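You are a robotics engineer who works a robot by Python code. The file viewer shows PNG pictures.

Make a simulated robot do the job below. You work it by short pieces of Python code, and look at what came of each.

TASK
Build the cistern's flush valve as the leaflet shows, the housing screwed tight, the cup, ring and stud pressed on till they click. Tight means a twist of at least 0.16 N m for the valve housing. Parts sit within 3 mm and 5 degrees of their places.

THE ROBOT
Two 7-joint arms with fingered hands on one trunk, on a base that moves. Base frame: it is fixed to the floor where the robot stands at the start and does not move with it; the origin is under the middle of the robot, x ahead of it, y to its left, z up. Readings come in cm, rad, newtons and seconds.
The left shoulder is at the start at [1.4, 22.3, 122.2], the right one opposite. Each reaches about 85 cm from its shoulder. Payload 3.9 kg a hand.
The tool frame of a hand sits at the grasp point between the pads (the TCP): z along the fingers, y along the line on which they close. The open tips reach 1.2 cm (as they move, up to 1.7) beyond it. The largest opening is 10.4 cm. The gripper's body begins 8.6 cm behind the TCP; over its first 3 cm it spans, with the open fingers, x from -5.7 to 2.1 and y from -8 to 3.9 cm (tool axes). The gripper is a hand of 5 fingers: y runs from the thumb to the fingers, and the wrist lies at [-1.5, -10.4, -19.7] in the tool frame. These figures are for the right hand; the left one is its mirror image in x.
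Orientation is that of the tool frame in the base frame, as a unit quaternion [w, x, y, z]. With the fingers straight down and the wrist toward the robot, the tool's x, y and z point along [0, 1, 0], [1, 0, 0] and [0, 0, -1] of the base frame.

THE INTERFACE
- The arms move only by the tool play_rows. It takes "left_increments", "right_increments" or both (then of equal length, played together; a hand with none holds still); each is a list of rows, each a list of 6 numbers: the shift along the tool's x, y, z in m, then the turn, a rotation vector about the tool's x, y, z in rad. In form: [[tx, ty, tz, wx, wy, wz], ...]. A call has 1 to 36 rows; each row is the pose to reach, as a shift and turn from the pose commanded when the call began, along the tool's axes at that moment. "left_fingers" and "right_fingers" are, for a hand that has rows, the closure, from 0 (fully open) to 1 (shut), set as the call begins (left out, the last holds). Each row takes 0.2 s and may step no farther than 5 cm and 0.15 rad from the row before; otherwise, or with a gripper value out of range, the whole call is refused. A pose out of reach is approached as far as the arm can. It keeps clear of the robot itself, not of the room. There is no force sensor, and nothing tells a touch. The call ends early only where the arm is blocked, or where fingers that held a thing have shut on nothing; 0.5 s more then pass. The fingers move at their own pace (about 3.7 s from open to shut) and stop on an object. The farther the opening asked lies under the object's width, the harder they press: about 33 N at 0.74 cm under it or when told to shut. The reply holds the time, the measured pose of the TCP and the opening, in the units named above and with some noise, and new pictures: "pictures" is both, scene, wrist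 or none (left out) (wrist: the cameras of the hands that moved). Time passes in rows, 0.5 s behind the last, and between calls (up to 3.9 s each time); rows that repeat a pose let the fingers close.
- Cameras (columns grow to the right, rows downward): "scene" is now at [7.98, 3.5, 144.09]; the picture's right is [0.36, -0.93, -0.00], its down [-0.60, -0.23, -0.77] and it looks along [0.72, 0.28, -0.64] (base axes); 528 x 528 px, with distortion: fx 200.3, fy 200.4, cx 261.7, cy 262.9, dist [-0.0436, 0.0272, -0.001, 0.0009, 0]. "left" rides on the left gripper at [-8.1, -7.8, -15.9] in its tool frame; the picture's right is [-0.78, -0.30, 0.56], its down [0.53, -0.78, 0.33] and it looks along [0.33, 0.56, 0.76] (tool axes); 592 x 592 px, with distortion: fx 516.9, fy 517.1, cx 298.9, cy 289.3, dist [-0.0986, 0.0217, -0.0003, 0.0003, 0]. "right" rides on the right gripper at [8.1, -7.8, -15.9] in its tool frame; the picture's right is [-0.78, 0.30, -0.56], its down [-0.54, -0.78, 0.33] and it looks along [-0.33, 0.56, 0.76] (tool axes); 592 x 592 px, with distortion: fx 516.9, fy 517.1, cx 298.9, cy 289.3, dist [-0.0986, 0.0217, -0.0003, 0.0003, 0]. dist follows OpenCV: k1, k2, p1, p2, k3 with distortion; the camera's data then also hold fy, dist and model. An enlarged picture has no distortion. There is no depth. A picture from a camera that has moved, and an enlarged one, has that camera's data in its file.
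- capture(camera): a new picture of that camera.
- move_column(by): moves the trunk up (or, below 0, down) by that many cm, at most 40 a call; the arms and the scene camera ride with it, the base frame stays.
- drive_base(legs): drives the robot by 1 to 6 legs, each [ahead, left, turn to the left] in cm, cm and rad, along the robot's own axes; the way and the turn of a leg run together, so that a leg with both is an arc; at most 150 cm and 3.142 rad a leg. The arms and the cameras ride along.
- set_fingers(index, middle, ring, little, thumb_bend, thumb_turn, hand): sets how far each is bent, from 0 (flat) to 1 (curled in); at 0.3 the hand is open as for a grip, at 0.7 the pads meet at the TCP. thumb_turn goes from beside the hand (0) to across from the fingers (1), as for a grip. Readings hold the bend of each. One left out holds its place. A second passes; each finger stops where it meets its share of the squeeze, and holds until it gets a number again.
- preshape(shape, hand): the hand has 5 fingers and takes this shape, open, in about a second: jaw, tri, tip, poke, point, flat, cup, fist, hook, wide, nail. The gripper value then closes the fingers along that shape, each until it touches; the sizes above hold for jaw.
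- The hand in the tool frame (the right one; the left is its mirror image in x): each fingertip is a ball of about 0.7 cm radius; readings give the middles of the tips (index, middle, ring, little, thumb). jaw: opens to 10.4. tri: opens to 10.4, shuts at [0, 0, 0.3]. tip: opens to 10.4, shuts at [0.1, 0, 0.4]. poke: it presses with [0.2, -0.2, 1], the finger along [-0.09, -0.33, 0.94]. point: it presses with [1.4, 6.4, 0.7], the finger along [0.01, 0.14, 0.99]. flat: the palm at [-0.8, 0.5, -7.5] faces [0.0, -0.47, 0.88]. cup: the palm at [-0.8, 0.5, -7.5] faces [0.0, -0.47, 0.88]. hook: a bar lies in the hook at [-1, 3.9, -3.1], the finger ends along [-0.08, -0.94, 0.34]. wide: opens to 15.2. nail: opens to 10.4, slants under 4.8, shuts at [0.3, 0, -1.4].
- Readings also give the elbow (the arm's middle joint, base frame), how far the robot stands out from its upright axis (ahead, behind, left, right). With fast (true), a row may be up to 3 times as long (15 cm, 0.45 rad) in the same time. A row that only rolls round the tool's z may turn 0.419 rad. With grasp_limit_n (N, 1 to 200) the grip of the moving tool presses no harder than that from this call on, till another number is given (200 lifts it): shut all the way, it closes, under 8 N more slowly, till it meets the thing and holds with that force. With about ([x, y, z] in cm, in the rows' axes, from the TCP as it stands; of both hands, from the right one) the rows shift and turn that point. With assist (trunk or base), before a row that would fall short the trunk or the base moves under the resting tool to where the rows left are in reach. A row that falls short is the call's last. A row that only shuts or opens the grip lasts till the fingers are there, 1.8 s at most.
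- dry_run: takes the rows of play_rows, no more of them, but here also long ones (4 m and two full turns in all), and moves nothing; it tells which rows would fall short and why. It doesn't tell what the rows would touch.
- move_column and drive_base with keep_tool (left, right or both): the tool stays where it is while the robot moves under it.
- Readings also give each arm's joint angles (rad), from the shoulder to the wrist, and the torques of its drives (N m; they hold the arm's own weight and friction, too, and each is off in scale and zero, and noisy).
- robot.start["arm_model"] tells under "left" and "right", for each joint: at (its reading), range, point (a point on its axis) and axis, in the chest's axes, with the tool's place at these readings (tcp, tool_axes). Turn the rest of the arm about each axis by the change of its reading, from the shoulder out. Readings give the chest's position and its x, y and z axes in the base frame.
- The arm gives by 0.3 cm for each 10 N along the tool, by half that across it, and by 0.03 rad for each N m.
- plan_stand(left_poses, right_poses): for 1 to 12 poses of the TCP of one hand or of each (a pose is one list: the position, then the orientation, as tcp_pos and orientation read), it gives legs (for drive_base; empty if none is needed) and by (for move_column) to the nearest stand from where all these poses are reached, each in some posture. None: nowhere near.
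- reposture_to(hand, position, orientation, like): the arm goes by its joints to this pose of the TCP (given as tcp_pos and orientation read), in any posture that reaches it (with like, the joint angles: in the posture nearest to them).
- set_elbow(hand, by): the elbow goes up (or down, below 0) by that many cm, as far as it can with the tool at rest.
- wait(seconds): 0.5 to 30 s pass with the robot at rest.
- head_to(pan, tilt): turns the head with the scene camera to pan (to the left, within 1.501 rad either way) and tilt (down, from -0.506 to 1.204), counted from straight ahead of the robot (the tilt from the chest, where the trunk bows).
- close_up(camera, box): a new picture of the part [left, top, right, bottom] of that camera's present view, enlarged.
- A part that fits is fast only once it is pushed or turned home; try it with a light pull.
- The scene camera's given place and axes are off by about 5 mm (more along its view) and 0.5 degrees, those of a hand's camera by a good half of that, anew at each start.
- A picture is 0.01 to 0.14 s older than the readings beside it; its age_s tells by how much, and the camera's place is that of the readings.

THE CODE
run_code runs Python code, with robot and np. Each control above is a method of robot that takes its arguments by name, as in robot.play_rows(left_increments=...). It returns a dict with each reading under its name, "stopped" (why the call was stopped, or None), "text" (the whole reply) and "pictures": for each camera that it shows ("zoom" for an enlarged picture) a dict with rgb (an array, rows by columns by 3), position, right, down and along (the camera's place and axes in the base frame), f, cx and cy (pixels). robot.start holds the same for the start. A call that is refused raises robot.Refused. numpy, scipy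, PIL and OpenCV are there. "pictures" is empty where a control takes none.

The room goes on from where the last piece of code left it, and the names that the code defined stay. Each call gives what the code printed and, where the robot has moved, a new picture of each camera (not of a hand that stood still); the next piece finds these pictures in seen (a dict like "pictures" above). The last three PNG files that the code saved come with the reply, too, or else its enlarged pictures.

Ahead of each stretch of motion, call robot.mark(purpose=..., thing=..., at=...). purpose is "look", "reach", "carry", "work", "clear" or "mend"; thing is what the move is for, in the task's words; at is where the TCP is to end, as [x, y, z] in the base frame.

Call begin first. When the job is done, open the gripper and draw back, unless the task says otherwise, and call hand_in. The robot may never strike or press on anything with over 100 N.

Request:
begin()

```text
The code runs in /workdir/runs/start0.
t: 0.0
left_tcp_pos: [43.36, 42.58, 114.01]
left_orientation: [0.001, 0.707, 0.707, -0.001]
left_width: 10.35
left_shape: jaw
left_bend: [0.3, 0.3, 0.3, 0.3, 0.3, 0.97]
left_fingertips: [[-0.58, 5.76, 0.34], [1.11, 5.97, 0.38], [2.76, 6.02, -0.04], [4.29, 5.68, -1.92], [-0.07, -5.97, 0.21]]
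left_joint angles: [1.089, 1.408, -0.63, 1.902, 1.367, -1.436, 0.428]
left_joint torques: [8.25, 6.3, 6.34, -0.18, -0.27, 0.59, 0.01]
left_elbow: [7.71, 54.13, 120.43]
right_tcp_pos: [43.5, 4.39, 121.89]
right_orientation: [0.0, 0.707, 0.707, -0.001]
right_width: 10.36
right_shape: jaw
right_bend: [0.3, 0.3, 0.3, 0.3, 0.3, 0.97]
right_fingertips: [[0.52, 5.76, 0.33], [-1.15, 5.88, 0.46], [-2.79, 5.93, -0.02], [-4.33, 5.79, -1.93], [0.03, -5.94, 0.22]]
right_joint angles: [2.073, 0.211, -1.497, 1.695, -1.716, 1.628, -1.667]
right_joint torques: [16.14, 1.83, 6.56, -1.38, -1.17, 0.01, 0.1]
right_elbow: [29.89, -27.45, 137.58]
trunk travel left (down, up): [-33.6, 5.5]
robot x, y, heading: [0.16, -0.03, 0.001]
stands out: [51.1, 34.4, 61.5, 32.4]
chest position: [-2.48, 0.28, 122.23]
chest axes: [[0.9999, 0.0, -0.0132], [0.0, 1.0, -0.0021], [0.0132, 0.0021, 0.9999]]
head pan, tilt: [0.37, 0.682]
at 0 s; pictures: scene, right, left
```

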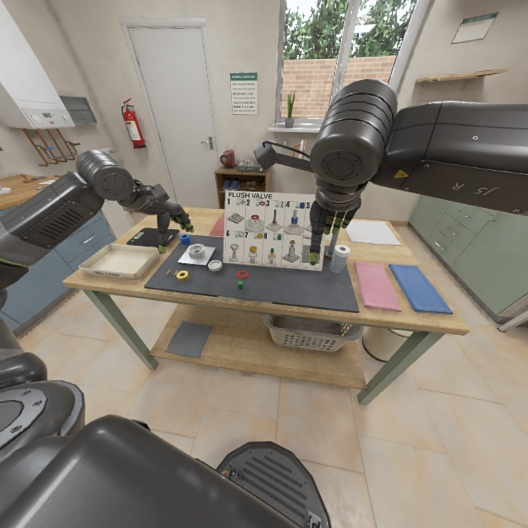

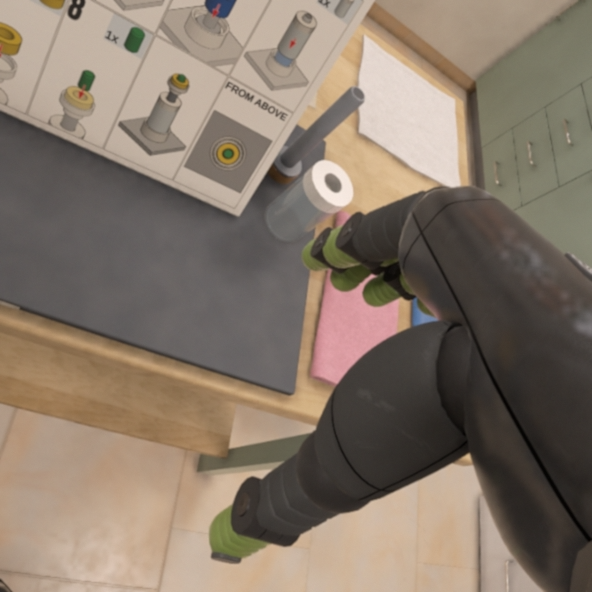

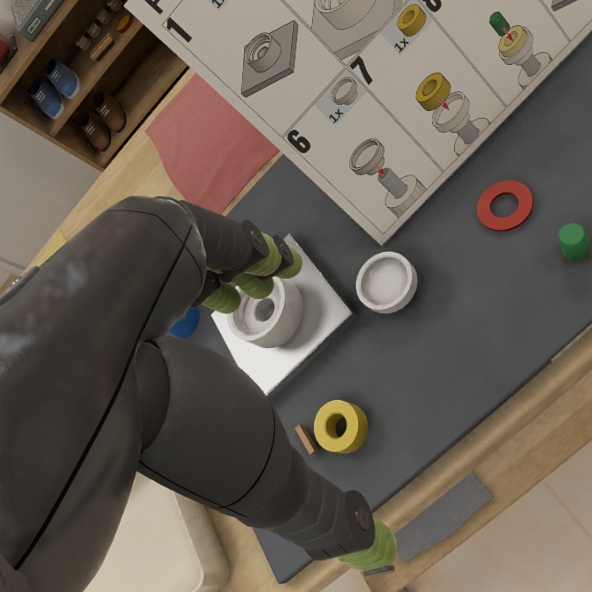

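```python
from PIL import Image
import cv2, json
def save(p,name):
    Image.fromarray(np.asarray(p['rgb']).astype(np.uint8)).save(name)
r=robot.close_up(camera='scene',box=[218,180,328,290]); z1=r['pictures']['zoom']; save(z1,'z1.png')
print({k:v for k,v in z1.items() if k!='rgb'}, z1['rgb'].shape)
r=robot.close_up(camera='scene',box=[160,220,260,320]); z2=r['pictures']['zoom']; save(z2,'z2.png')
r=robot.close_up(camera='scene',box=[290,205,378,293]); z3=r['pictures']['zoom']; save(z3,'z3.png')
print(robot.start.keys()); print(robot.start['arm_model'])
```

```text
{'position': array([  7.98,   3.5 , 144.09]), 'right': array([ 0.3616, -0.9323, -0.0028]), 'down': array([-0.5977, -0.2295, -0.7682]), 'along': array([ 0.7156,  0.2794, -0.6402]), 'f': 953.5, 'cx': 209.7, 'cy': 397.9, 'age_s': 0.034} (528, 528, 3)
dict_keys(['stopped', 'text', 't', 'left_tcp_pos', 'left_orientation', 'left_width', 'left_shape', 'left_bend', 'left_fingertips', 'left_joint angles', 'left_joint torques', 'left_elbow', 'right_tcp_pos', 'right_orientation', 'right_width', 'right_shape', 'right_bend', 'right_fingertips', 'right_joint angles', 'right_joint torques', 'right_elbow', 'trunk travel left (down, up)', 'robot x, y, heading', 'stands out', 'chest position', 'chest axes', 'head pan, tilt', 'pictures', 'arm_model'])
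{'left': {'at': [1.08856, 1.409, -0.63024, 1.90154, 1.36624, -1.4371, 0.42708], 'range': [[-1.15192, 2.96706], [-0.40143, 2.56563], [-2.56563, 2.56563], [0.03491, 2.51327], [-2.86234, 2.86234], [-2.00713, 2.00713], [-3.00197, 3.00197]], 'point': [[3.91, 15.1, 0.09], [3.91, 22.05, 0.11], [5.31, 31.75, -0.61], [10.36, 54.19, -1.38], [18.9, 52.02, 3.09], [35.25, 43.56, 12.26], [38.62, 43.57, 7.91]], 'axis': [[0.0, -1.0, -0.0021], [0.4631, -0.0019, 0.8863], [-0.1428, -0.9871, 0.0725], [0.4338, -0.1283, -0.8919], [-0.795, 0.4113, -0.4458], [-0.3271, -0.9097, -0.256], [-0.6123, -0.0023, 0.7907]], 'slides': [False, False, False, False, False, False, False], 'tcp': [45.96, 42.11, -7.33], 'tool_axes': [[-0.0005, 1.0, 0.0026], [0.9999, 0.0005, 0.0131], [0.0131, 0.0026, -0.9999]]}, 'right': {'at': [2.07293, 0.21066, -1.49697, 1.69489, -1.71636, 1.62839, -1.66679], 'range': [[-1.15192, 2.96706], [-0.40143, 2.56563], [-2.56563, 2.56563], [0.03491, 2.51327], [-2.86234, 2.86234], [-2.00713, 2.00713], [-3.00197, 3.00197]], 'point': [[3.91, -15.61, 0.03], [3.91, -22.56, 0.01], [12.33, -24.63, 4.64], [32.27, -27.49, 15.77], [34.39, -18.06, 17.79], [35.21, 2.37, 20.0], [38.58, 2.39, 15.65]], 'axis': [[0.0, -1.0, -0.0021], [0.482, 0.0019, -0.8762], [0.8568, -0.21, 0.4709], [-0.4942, -0.0739, 0.8662], [0.0399, 0.9934, 0.1075], [-0.7876, 0.0975, -0.6085], [0.6116, 0.003, -0.7912]], 'slides': [False, False, False, False, False, False, False], 'tcp': [45.9, 3.94, 0.41], 'tool_axes': [[-0.0005, 1.0, 0.0034], [0.9999, 0.0005, 0.0123], [0.0123, 0.0034, -0.9999]]}}
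at 0 s; pictures: z1.png, z2.png, z3.png
```

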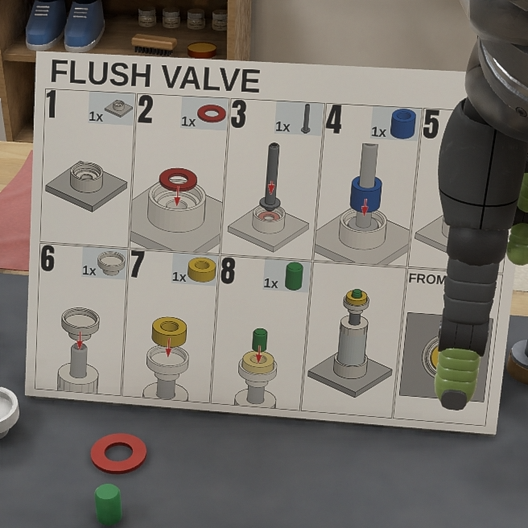

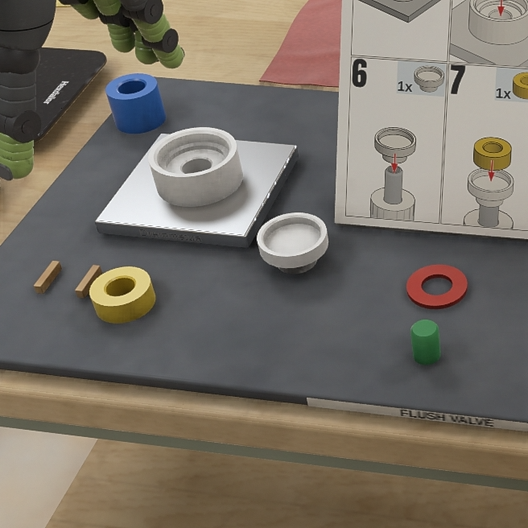

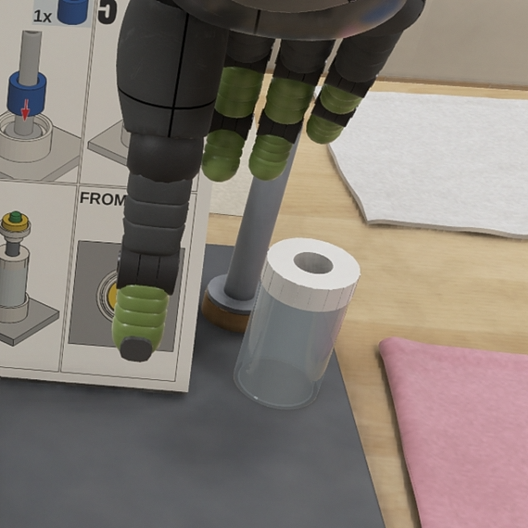

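```python
def zoom(cam,box,name):
    r=robot.close_up(camera=cam,box=list(box)); z=r['pictures']['zoom']; save(z,name); return z
a=zoom('right',[130,0,380,250],'z1.png')
b=zoom('right',[250,70,420,250],'z2.png')
c=zoom('scene',[222,194,278,250],'z3.png')
```

```text
at 0 s; pictures: z1.png, z2.png, z3.png
```

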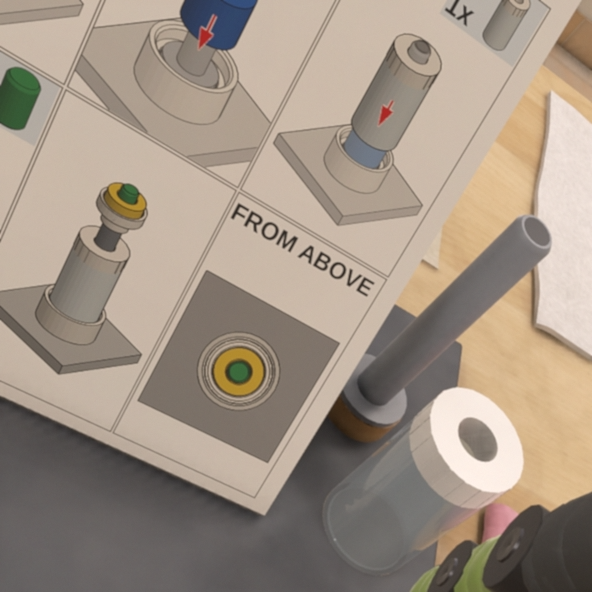

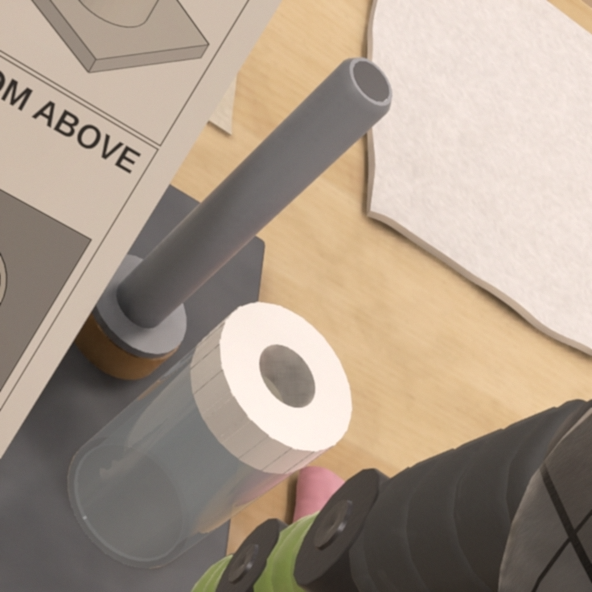

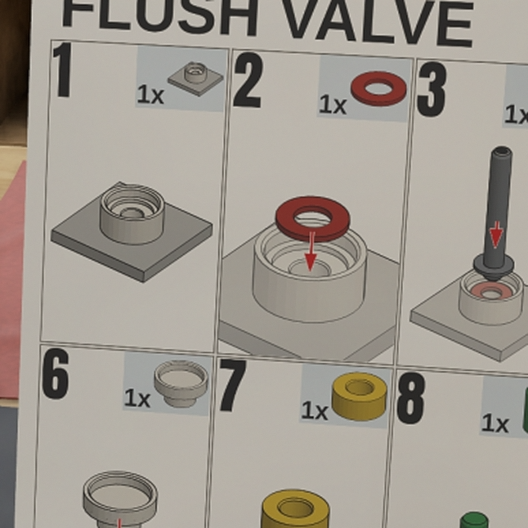

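```python
a2=zoom('left',[190,220,430,460],'z1.png')
b2=zoom('left',[300,0,592,292],'z2.png')
c2=zoom('scene',[262,194,318,250],'z3.png')
```

```text
at 0 s; pictures: z1.png, z2.png, z3.png
```

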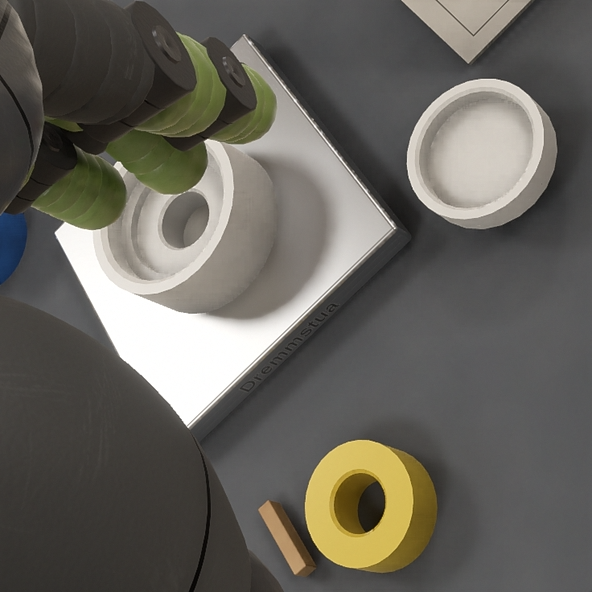

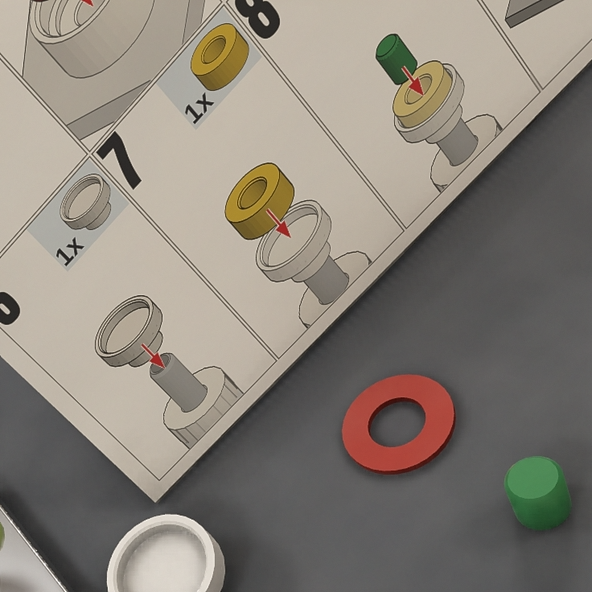

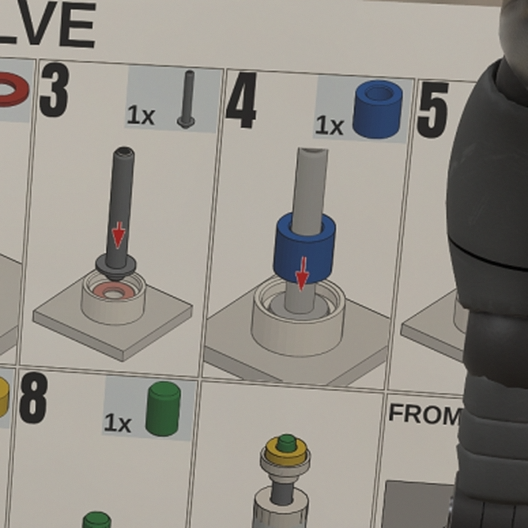

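```python
from scipy.spatial.transform import Rotation as Rot
from scipy.optimize import least_squares
np.set_printoptions(precision=3,suppress=True,linewidth=160)
S0=robot.start['pictures']
for k,v in S0.items(): print(k,{kk:vv for kk,vv in v.items() if kk!='rgb'})
def ray(p,u,v):
    if 'dist' in p and p['dist'] is not None:
        K=np.array([[p['f'],0,p['cx']],[0,p.get('fy',p['f']),p['cy']],[0,0,1.]])
        x,y=cv2.undistortPoints(np.array([[[u,v]]],float),K,np.array(p['dist'],float))[0,0]
    else:
        x=(u-p['cx'])/p['f']; y=(v-p['cy'])/p['f']
    d=np.array(p['right'])*x+np.array(p['down'])*y+np.array(p['along'])
    return np.array(p['position'],float), d/np.linalg.norm(d)
def tri(*obs):
    A=np.zeros((3,3));b=np.zeros(3);rs=[]
    for p,u,v in obs:
        o,d=ray(p,u,v);M=np.eye(3)-np.outer(d,d);A+=M;b+=M@o;rs.append((o,d))
    X=np.linalg.solve(A,b)
    return X,[round(float(np.linalg.norm(np.cross(X-o,d))),2) for o,d in rs]
def onz(p,u,v,z):
    o,d=ray(p,u,v); return o+d*(z-o[2])/d[2]
print('washer',tri((z2,437,285),(b2,398,421)))
print('stud top',tri((z2,424,328),(b2,533,477)))
print('cup',tri((z2,292,236),(a2,476,149)))
print('ring',tri((z2,120,286),(a2,358,504)))
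print('plate corner',tri((z2,249,237),(a2,396,228)))
print('leaflet corner',tri((z2,335,222),(a2,470,63)))
print('leaflet corner R',tri((z3,188,391),(a,265,514)))
print('housing top',tri((z3,313,263),(b,287,376)))
```

```text
scene {'position': array([  7.98,   3.5 , 144.09]), 'right': array([ 0.362, -0.932, -0.003]), 'down': array([-0.598, -0.23 , -0.768]), 'along': array([ 0.716,  0.279, -0.64 ]), 'f': 200.3, 'cx': 261.7, 'cy': 262.9, 'fy': 200.4, 'dist': array([-0.044,  0.027, -0.001,  0.001,  0.   ]), 'model': 'radial', 'age_s': 0.034}
right {'position': array([ 35.54,  12.49, 137.68]), 'right': array([ 0.297, -0.776,  0.556]), 'down': array([-0.778, -0.534, -0.331]), 'along': array([ 0.554, -0.334, -0.762]), 'f': 516.9, 'cx': 298.9, 'cy': 289.3, 'fy': 517.1, 'dist': array([-0.099,  0.022, -0.   ,  0.   ,  0.   ]), 'model': 'radial', 'age_s': 0.044}
left {'position': array([ 35.59,  34.53, 129.95]), 'right': array([-0.296, -0.777, -0.555]), 'down': array([-0.778,  0.534, -0.332]), 'along': array([ 0.554,  0.334, -0.762]), 'f': 516.9, 'cx': 298.9, 'cy': 289.3, 'fy': 517.1, 'dist': array([-0.099,  0.022, -0.   ,  0.   ,  0.   ]), 'model': 'radial', 'age_s': 0.039}
washer (array([59.554, 31.605, 89.943]), [0.26, 0.26])
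stud top (array([52.912, 29.28 , 92.396]), [0.24, 0.24])
cup (array([58.562, 43.39 , 91.971]), [0.22, 0.22])
ring (array([49.732, 52.985, 91.034]), [0.14, 0.14])
plate corner (array([58.714, 47.847, 90.277]), [0.1, 0.1])
leaflet corner (array([63.095, 42.484, 90.139]), [0.19, 0.19])
leaflet corner R (array([74.758,  2.36 , 88.693]), [0.5, 0.5])
housing top (array([77.975, -3.195, 99.141]), [0.52, 0.52])
at 0 s; pictures: none, as the robot has not moved
```

```python
def zc(cam,u,v,half,name):
    return zoom(cam,[int(u-half),int(v-half),int(u+half),int(v+half)],name)
s_seat=zc('scene',200,255,24,'z1.png')
l_seat=zc('left',265,312,50,'z2.png')
r_fin=zc('right',160,115,50,'z3.png')
for uv in [(65,281),(469,328),(145,288),(359,312),(349,250),(178,233)]:
    print(uv,onz(S0['scene'],*uv,89.5))
print('leaflet top',ray(z1,37,52))
print('seat top',onz(z2,195,152,92.6), 'float top',onz(z2,131,87,92.3))
print('stem flange',tri((z3,237,293),(b,140,305)))
```

```text
(65, 281) [30.926 95.258 89.5  ]
(469, 328) [ 62.576 -43.489  89.5  ]
(145, 288) [39.544 62.893 89.5  ]
(359, 312) [ 56.852 -11.908  89.5  ]
(349, 250) [92.18  -7.075 89.5  ]
(178, 233) [76.056 77.188 89.5  ]
leaflet top (array([  7.98,   3.5 , 144.09]), array([ 0.803,  0.493, -0.335]))
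seat top [64.272 56.427 92.6  ] float top [71.128 68.411 92.3  ]
stem flange (array([85.378,  0.515, 90.471]), [0.64, 0.64])
at 0 s; pictures: z1.png, z2.png, z3.png
```

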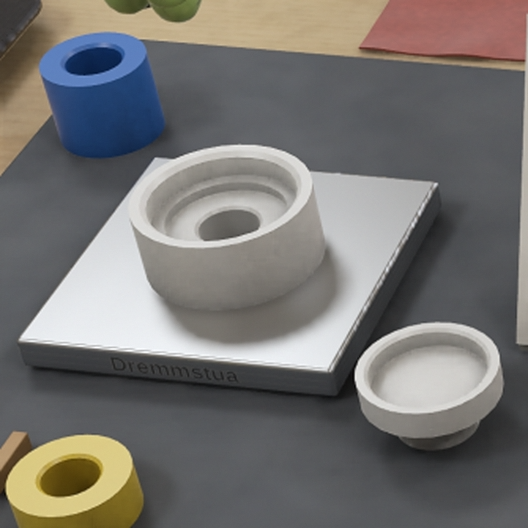

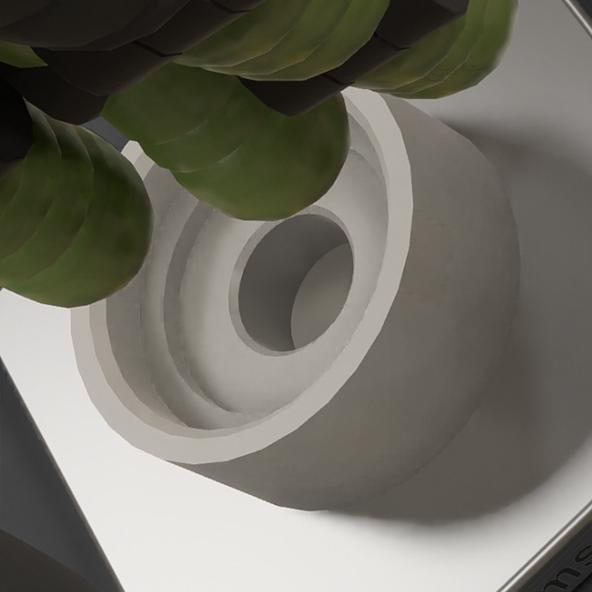

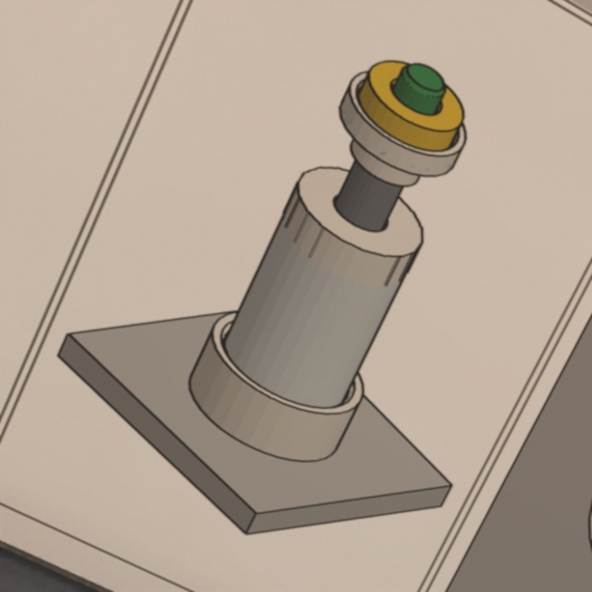

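```python
from scipy.ndimage import map_coordinates, gaussian_filter
CAL={c:np.zeros(6) for c in ('scene','left','right')}
EPOCH=[0]
LAST={'r':robot.start}
def zoom(cam,box,name=None):
    r=robot.close_up(camera=cam,box=[int(round(x)) for x in box]); z=r['pictures']['zoom']; z['cam']=cam; z['ep']=EPOCH[0]; z['read']={k:v for k,v in r.items() if k not in('pictures','text')}
    if name: save(z,name)
    return z
def zc(cam,u,v,half,name=None):
    W=528 if cam=='scene' else 592
    u=int(np.clip(round(u),half,W-half)); v=int(np.clip(round(v),half,W-half))
    return zoom(cam,[u-half,v-half,u+half,v+half],name)
def snap(cam):
    r=robot.capture(camera=cam); p=r['pictures'][cam]; p['cam']=cam; p['ep']=EPOCH[0]; p['read']={k:v for k,v in r.items() if k not in('pictures','text')}; return p
def campose(p,cal=None):
    R=np.array([p['right'],p['down'],p['along']],float).T
    U,_,Vt=np.linalg.svd(R); R=U@Vt
    c=(CAL if cal is None else cal)[p['cam']]
    return np.array(p['position'],float)+R@c[:3], R@Rot.from_rotvec(c[3:]).as_matrix()
def proj(p,X,cal=None):
    o,R=campose(p,cal); Y=(np.atleast_2d(X)-o)@R
    x=Y[:,0]/Y[:,2];y=Y[:,1]/Y[:,2]
    if p.get('dist') is not None:
        k1,k2,p1,p2,k3=p['dist'];r2=x*x+y*y;s=1+k1*r2+k2*r2*r2
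        x,y=x*s+2*p1*x*y+p2*(r2+2*x*x), y*s+p1*(r2+2*y*y)+2*p2*x*y
    return np.c_[p['f']*x+p['cx'],p.get('fy',p['f'])*y+p['cy']]
def normpts(p,uv):
    uv=np.atleast_2d(np.array(uv,float))
    if p.get('dist') is not None:
        K=np.array([[p['f'],0,p['cx']],[0,p.get('fy',p['f']),p['cy']],[0,0,1.]])
        xy=cv2.undistortPoints(uv[:,None,:],K,np.array(p['dist'],float))[:,0]
    else: xy=(uv-[p['cx'],p['cy']])/p['f']
    d=np.c_[xy,np.ones(len(xy))]; return d/np.linalg.norm(d,axis=1)[:,None]
def rays(p,uv,cal=None):
    o,R=campose(p,cal); return o,normpts(p,uv)@R.T
def ray(p,u,v):
    o,d=rays(p,[[u,v]]); return o,d[0]
def lookat(cam,X,size,name=None,full=None):
    full=full or snap(cam)
    uv=proj(full,X)[0]; o,R=campose(full); dep=(np.array(X)-o)@R[:,2]
    half=int(min(max(size*full['f']/dep,14 if cam=='scene' else 25),260))
    return zc(cam,uv[0],uv[1],half,name)
for k in S0: S0[k]['cam']=k; S0[k]['ep']=0
for p in (z1,z2,z3,c,c2,s_seat): p['cam']='scene';p['ep']=0
for p in (a2,b2,l_seat): p['cam']='left';p['ep']=0
for p in (a,b,r_fin): p['cam']='right';p['ep']=0
def circ(C,r,n=120,ax=None):
    t=np.linspace(0,2*np.pi,n,endpoint=False)
    P=np.c_[np.cos(t),np.sin(t),0*t]*r
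    if ax is not None:
        P=P@Rot.align_vectors([ax],[[0,0,1]])[0].as_matrix().T
    return np.array(C)+P
def edges(p,C,r,w=6,ax=None,n=180,sign=0,arc=None,thr=2.0,tol=1.0,sig=1.0,seed=0):
    """edge points near the projected circle; RANSAC on shift+scale"""
    img=gaussian_filter(np.asarray(p['rgb'],float),(sig,sig,0))
    P=circ(C,r,n,ax); uv=proj(p,P); c0=uv.mean(0)
    T=np.roll(uv,-1,0)-np.roll(uv,1,0); N=np.c_[T[:,1],-T[:,0]]; N/=np.linalg.norm(N,axis=1)[:,None]
    if ((uv-c0)*N).sum()<0: N=-N
    o,_=campose(p); a0=np.arctan2(o[1]-C[1],o[0]-C[0]); ang=np.degrees((np.linspace(0,2*np.pi,n,endpoint=False)-a0+np.pi)%(2*np.pi)-np.pi)
    s=np.arange(-w-1,w+1.01,0.25); H,W=img.shape[:2]; cand=[]
    for i in range(n):
        if arc is not None and not any(lo<=ang[i]<=hi for lo,hi in arc): continue
        q=uv[i]+s[:,None]*N[i]
        if q.min()<1 or q[:,0].max()>W-2 or q[:,1].max()>H-2: continue
        pr=np.stack([map_coordinates(img[...,k],[q[:,1],q[:,0]],order=1) for k in range(3)],1)
        g=gaussian_filter(np.gradient(pr,0.25,axis=0),(2,0)); m=np.linalg.norm(g,axis=1)/1.73
        if not np.isscalar(sign): m=g@np.array(sign,float)
        elif sign: m=sign*g.mean(1)
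        for j in range(2,len(s)-2):
            if m[j]>thr and m[j]>=m[j-1] and m[j]>m[j+1]: cand.append((i,s[j],m[j]))
    if len(cand)<8: return np.zeros((0,2))
    cand=np.array(cand); I=cand[:,0].astype(int)
    rad=((uv-c0)*N).sum(1); A=np.c_[N[I],rad[I]/rad.mean()]; y=cand[:,1]; wt=np.sqrt(cand[:,2])
    rng=np.random.default_rng(seed); best=(-1,None)
    for _ in range(1500):
        k=rng.choice(len(y),3,replace=False)
        try: x=np.linalg.solve(A[k],y[k])
        except Exception: continue
        if np.abs(x).max()>w*1.3: continue
        sc=(wt*np.clip(1-((A@x-y)/(1.5*tol))**2,0,1)).sum()
        if sc>best[0]: best=(sc,x)
    x=best[1]
    for _ in range(3):
        m=np.abs(A@x-y)<1.5*tol; x=np.linalg.lstsq(A[m],y[m],rcond=None)[0]
    return uv[I[m]]+y[m,None]*N[I[m]]
def fitz(p,E,z):
    o,d=rays(p,E); P=o+d*((z-o[2])/d[:,2])[:,None]
    A=np.c_[2*P[:,:2],np.ones(len(P))]; x=np.linalg.lstsq(A,(P[:,:2]**2).sum(1),rcond=None)[0]
    return np.array([x[0],x[1],z]),np.sqrt(x[2]+x[0]**2+x[1]**2)
def find(p,C,r,w=8,**k):
    E=edges(p,C,r,w,**k); C,r=fitz(p,E,C[2]); E=edges(p,C,r,3,**k); C,r=fitz(p,E,C[2]); p.setdefault('ov',[]).append(E); return E,C,r
def show(ps,name,cols=3,size=500,circles=()):
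    ims=[]
    for p in ps:
        im=np.ascontiguousarray(np.asarray(p['rgb']).astype(np.uint8)).copy(); s=size/im.shape[1]
        im=cv2.resize(im,(size,size),interpolation=cv2.INTER_CUBIC)
        for E in p.get('ov',[]):
            for q in E: cv2.circle(im,tuple(int(round(x)) for x in (q+.5)*s-.5),1,(255,0,255),-1)
        for cc in circles:
            for q in proj(p,circ(cc[0],cc[1],60,cc[2] if len(cc)>2 else None)):
                if np.abs(q).max()<5000: cv2.circle(im,tuple(int(round(x)) for x in (q+.5)*s-.5),1,(0,255,255),-1)
        ims.append(im)
    cols=min(cols,len(ims))
    while len(ims)%cols: ims.append(np.zeros_like(ims[0]))
    Image.fromarray(np.vstack([np.hstack(ims[i:i+cols]) for i in range(0,len(ims),cols)])).save(name)
G0={'washer':([59.55,31.6,89.9],2.0),'stud':([52.9,29.28,92.4],.7),'cup':([58.56,43.39,91.97],2.2),'ring':([49.73,52.98,91.03],1.8)}
Z={}
for n_,(C,r_) in G0.items():
    for cam in('scene','left'):
        Z[n_,cam]=lookat(cam,np.array(C)-[0,0,.4],3.6,full=S0[cam])
show([Z[n_,cam] for cam in('scene','left') for n_ in G0],'z1.png',4,400)
print(Z['cup','left']['read'].keys())
print([Z[n_,'left']['position'] for n_ in G0],[Z[n_,'scene']['position'] for n_ in G0])
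```

```text
dict_keys(['stopped', '7.15 times; it has an f, cx and cy of its own'])
[array([ 35.59,  34.53, 129.95]), array([ 35.59,  34.53, 129.95]), array([ 35.59,  34.53, 129.95]), array([ 35.59,  34.53, 129.95])] [array([  7.98,   3.5 , 144.09]), array([  7.98,   3.5 , 144.09]), array([  7.98,   3.5 , 144.09]), array([  7.98,   3.5 , 144.09])]
at 0 s; pictures: z1.png
```

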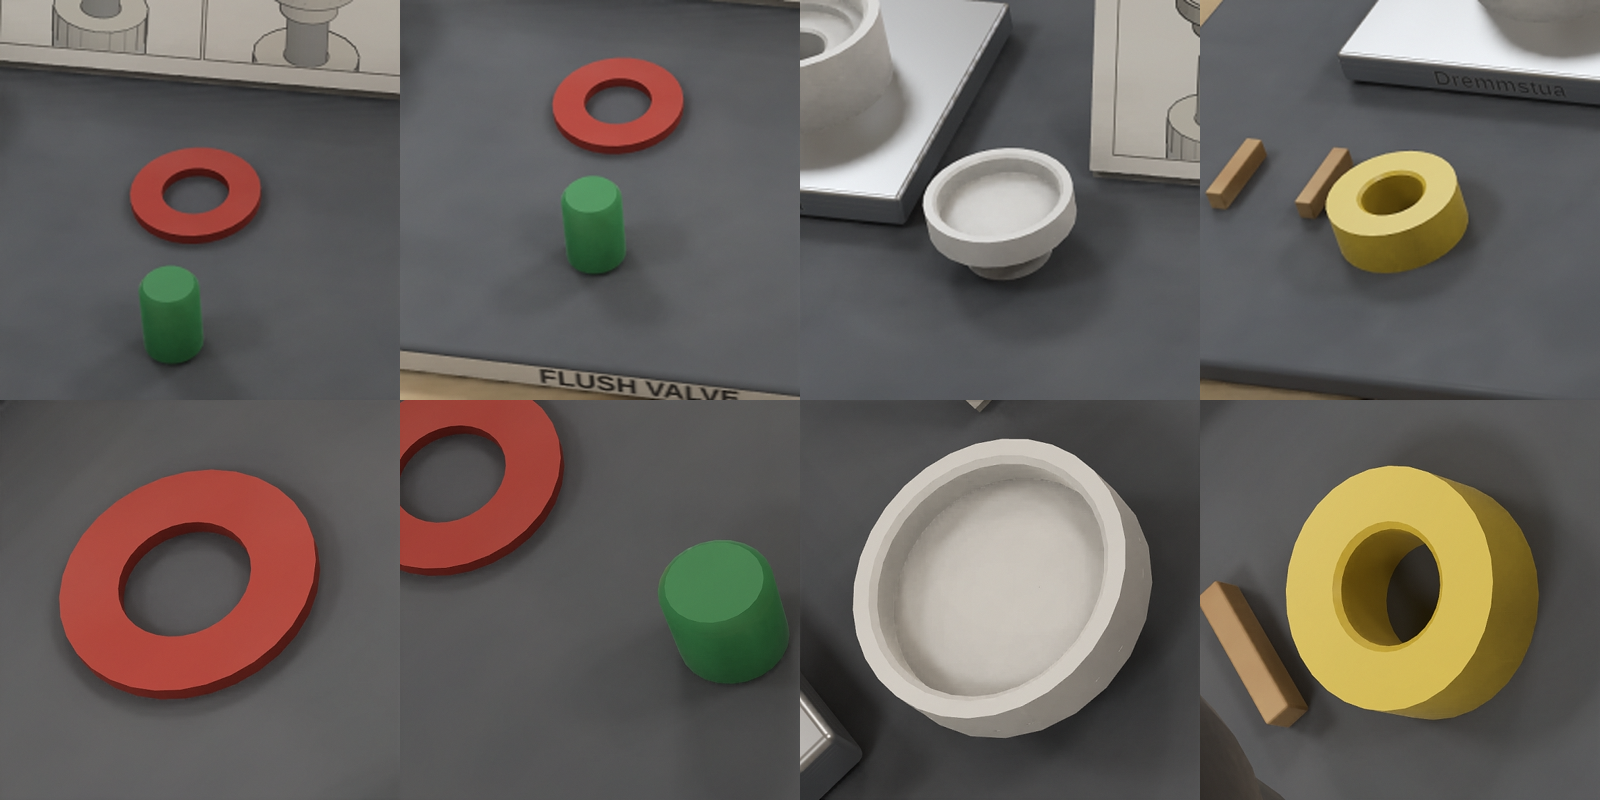

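```python
def hand_pts(p,pts,size,off=(0,0)):
    s=p['rgb'].shape[1]/size
    return (np.array(pts,float)-off+.5)*s-.5
OBS=[]  # (feature, pic, edgepts)
def addc(name,p,pts,size,off,z,w=4,**k):
    C,r=fitz(p,hand_pts(p,pts,size,off),z); E,C,r=find(p,C,r,w,**k); OBS.append((name,p,E)); print(name,p['cam'],C,round(r,3),len(E)); return C,r
addc('washer',Z['washer','scene'],[(130,195),(200,148),(261,187),(195,237)],400,(0,0),89.9)
addc('stud',Z['stud','scene'],[(565,194),(593,177),(619,193),(592,211)],400,(400,0),92.4,thr=1.)
addc('cup',Z['cup','scene'],[(923,204),(1010,149),(1074,186),(990,242)],400,(800,0),92)
addc('ring',Z['ring','scene'],[(1327,203),(1410,151),(1458,180),(1380,236)],400,(1200,0),91)
addc('washer',Z['washer','left'],[(59,603),(210,470),(317,560),(165,691)],400,(0,400),89.9)
addc('stud',Z['stud','left'],[(664,587),(720,541),(763,578),(708,622)],400,(400,400),92.4,thr=1.)
addc('cup',Z['cup','left'],[(853,605),(1010,438),(1126,550),(965,717)],400,(800,400),92)
addc('ring',Z['ring','left'],[(1286,595),(1392,465),(1493,582),(1390,711)],400,(1200,400),91)
addc('seat',s_seat,[(129,203),(235,145),(312,186),(210,246)],528,(0,0),92.6)
addc('seat',l_seat,[(72,330),(190,463),(412,200),(384,97),(330,398)],592,(0,0),92.6)
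addc('housing',z3,[(267,257),(308,238),(360,270),(318,289)],528,(0,0),99.1)
addc('housing',b,[(219,345),(260,303),(352,405),(308,452)],592,(0,0),99.1)
show([Z[n_,cam] for cam in('scene','left') for n_ in G0]+[s_seat,l_seat,z3,b],'z1.png',4,400)
```

```text
washer scene [59.323 31.725 89.9  ] 2.294 180
stud scene [52.659 29.342 92.4  ] 0.827 169
cup scene [58.5   43.587 92.   ] 2.643 180
ring scene [49.671 53.153 91.   ] 2.161 180
washer left [59.862 31.562 89.9  ] 2.318 180
stud left [53.127 29.187 92.4  ] 0.833 161
cup left [58.891 43.364 92.   ] 2.665 178
ring left [49.902 52.905 91.   ] 2.174 180
seat scene [64.308 56.71  92.6  ] 3.602 167
seat left [64.285 55.99  92.6  ] 3.672 119
housing scene [77.328 -2.813 99.1  ] 2.864 180
housing right [78.648 -3.668 99.1  ] 2.937 178
at 0 s; pictures: z1.png
```

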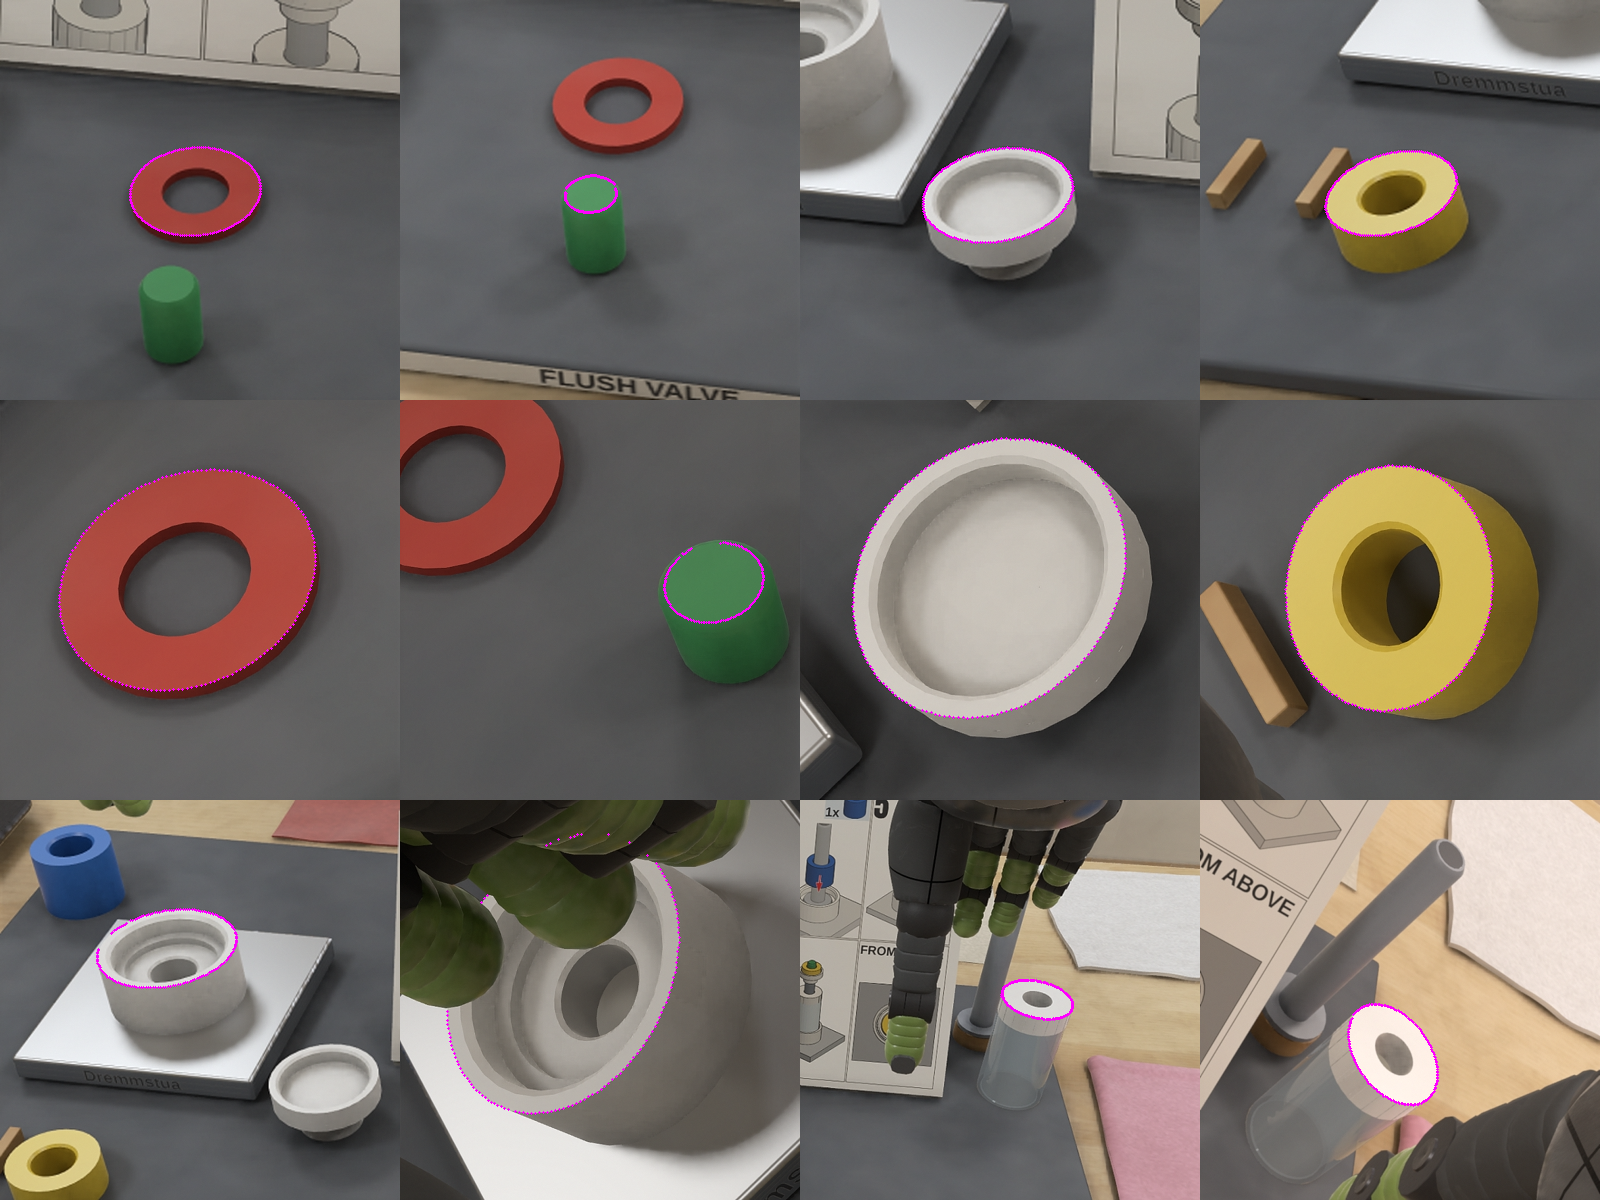

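```python
TH=0.226
eA=np.array([np.cos(TH),np.sin(TH),0]); eL=np.array([-np.sin(TH),np.cos(TH),0]); eZ=np.array([0,0,1.])
def tab(X): X=np.array(X); return np.array([X@eA,X@eL,X[2]])
print(tri((z1,168,327),(b2,253,191)), tri((z1,48,258),(S0['left'],298,142)), tri((z1,51,104),(S0['left'],180,30)))
print(tri((z1,356,293),(a,127,191)),tri((z1,406,268),(a,236,189)))
print('base front',[onz(S0['scene'],258,441,z) for z in (15,25,35)],[onz(S0['scene'],300,462,z) for z in (15,25,35)],[onz(S0['scene'],328,515,z) for z in (15,25,35)])
print('legs',tab(onz(S0['scene'],155,369,0)),tab(onz(S0['scene'],362,405,0)))
```

```text
(array([69.346, 31.123, 96.437]), [0.34, 0.34]) (array([ 69.755,  42.595, 100.449]), [0.2, 0.2]) (array([ 75.066,  43.849, 112.092]), [0.18, 0.18])
(array([78.193, 16.64 , 97.699]), [0.45, 0.45]) (array([ 79.863,  12.87 , 100.239]), [0.51, 0.51])
base front [array([24.044, 12.144, 15.   ]), array([22.799, 11.475, 25.   ]), array([21.555, 10.805, 35.   ])] [array([24.426, -8.638, 15.   ]), array([23.152, -7.698, 25.   ]), array([21.878, -6.757, 35.   ])] [array([ 14.657, -21.859,  15.   ]), array([ 14.14 , -19.894,  25.   ]), array([ 13.622, -17.93 ,  35.   ])]
legs [55.044 83.836  0.   ] [ 53.684 -53.371   0.   ]
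at 0 s; pictures: none, as the robot has not moved
```

```python
LP=np.array([[69.346,31.123,96.437],[69.755,42.595,100.449],[75.066,43.849,112.092],[78.193,16.64,97.699],[79.863,12.87,100.239],[63.095,42.484,90.139],[74.758,2.36,88.693]])
LO=LP.mean(0); Ln=np.linalg.svd(LP-LO)[2][2]; Ln*=-np.sign(Ln[0]); Lu=np.cross(eZ,Ln); Lu/=np.linalg.norm(Lu); Lv=np.cross(Ln,Lu)
print(Ln,Lu,Lv,(LP-LO)@np.c_[Lu,Lv,Ln])
PPC=25
def rect(p,O,U,V,ur,vr,ppc=PPC):
    uu,vv=np.meshgrid(np.arange(ur[0],ur[1],1/ppc),np.arange(vr[1],vr[0],-1/ppc))
    X=O+uu.reshape(-1,1)*U+vv.reshape(-1,1)*V
    q=proj(p,X).reshape(*uu.shape,2).astype(np.float32)
    im=cv2.remap(np.asarray(p['rgb']).astype(np.uint8),q[...,0],q[...,1],cv2.INTER_CUBIC)
    W=p['rgb'].shape[1]; m=(q.min(2)>1)&(q.max(2)<W-2)
    return im,m,q,X.reshape(*uu.shape,3)
LS=[zoom('scene',[218,186,278,246]),zoom('scene',[262,186,322,246]),zoom('scene',[218,216,278,276]),zoom('scene',[266,216,326,276])]
LL=[zoom('left',[140,0,380,240]),zoom('left',[330,0,592,262])]
LR=[zoom('right',[0,0,190,190]),zoom('right',[140,0,380,240])]
def mos(ps):
    out=None
    for p in ps:
        im,m,q,X=rect(p,LO,Lu,Lv,(-20,32),(-12,22))
        if out is None: out=np.zeros_like(im)
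        out[m]=im[m]
    return out
Image.fromarray(np.vstack([cv2.resize(mos(x),None,fx=.6,fy=.6,interpolation=cv2.INTER_AREA) for x in (LS,LL,LR)])).save('z1.png')
```

```text
[-0.809 -0.286  0.513] [ 0.334 -0.943  0.   ] [0.483 0.171 0.858] [[ -4.668  -2.38    1.006]
 [-15.347   3.225  -0.553]
 [-14.757  16.002   0.761]
 [ 11.936   0.503  -1.359]
 [ 16.047   2.846  -0.328]
 [-17.464  -8.865  -0.419]
 [ 24.252 -11.332   0.891]]
at 0 s; pictures: z1.png
```

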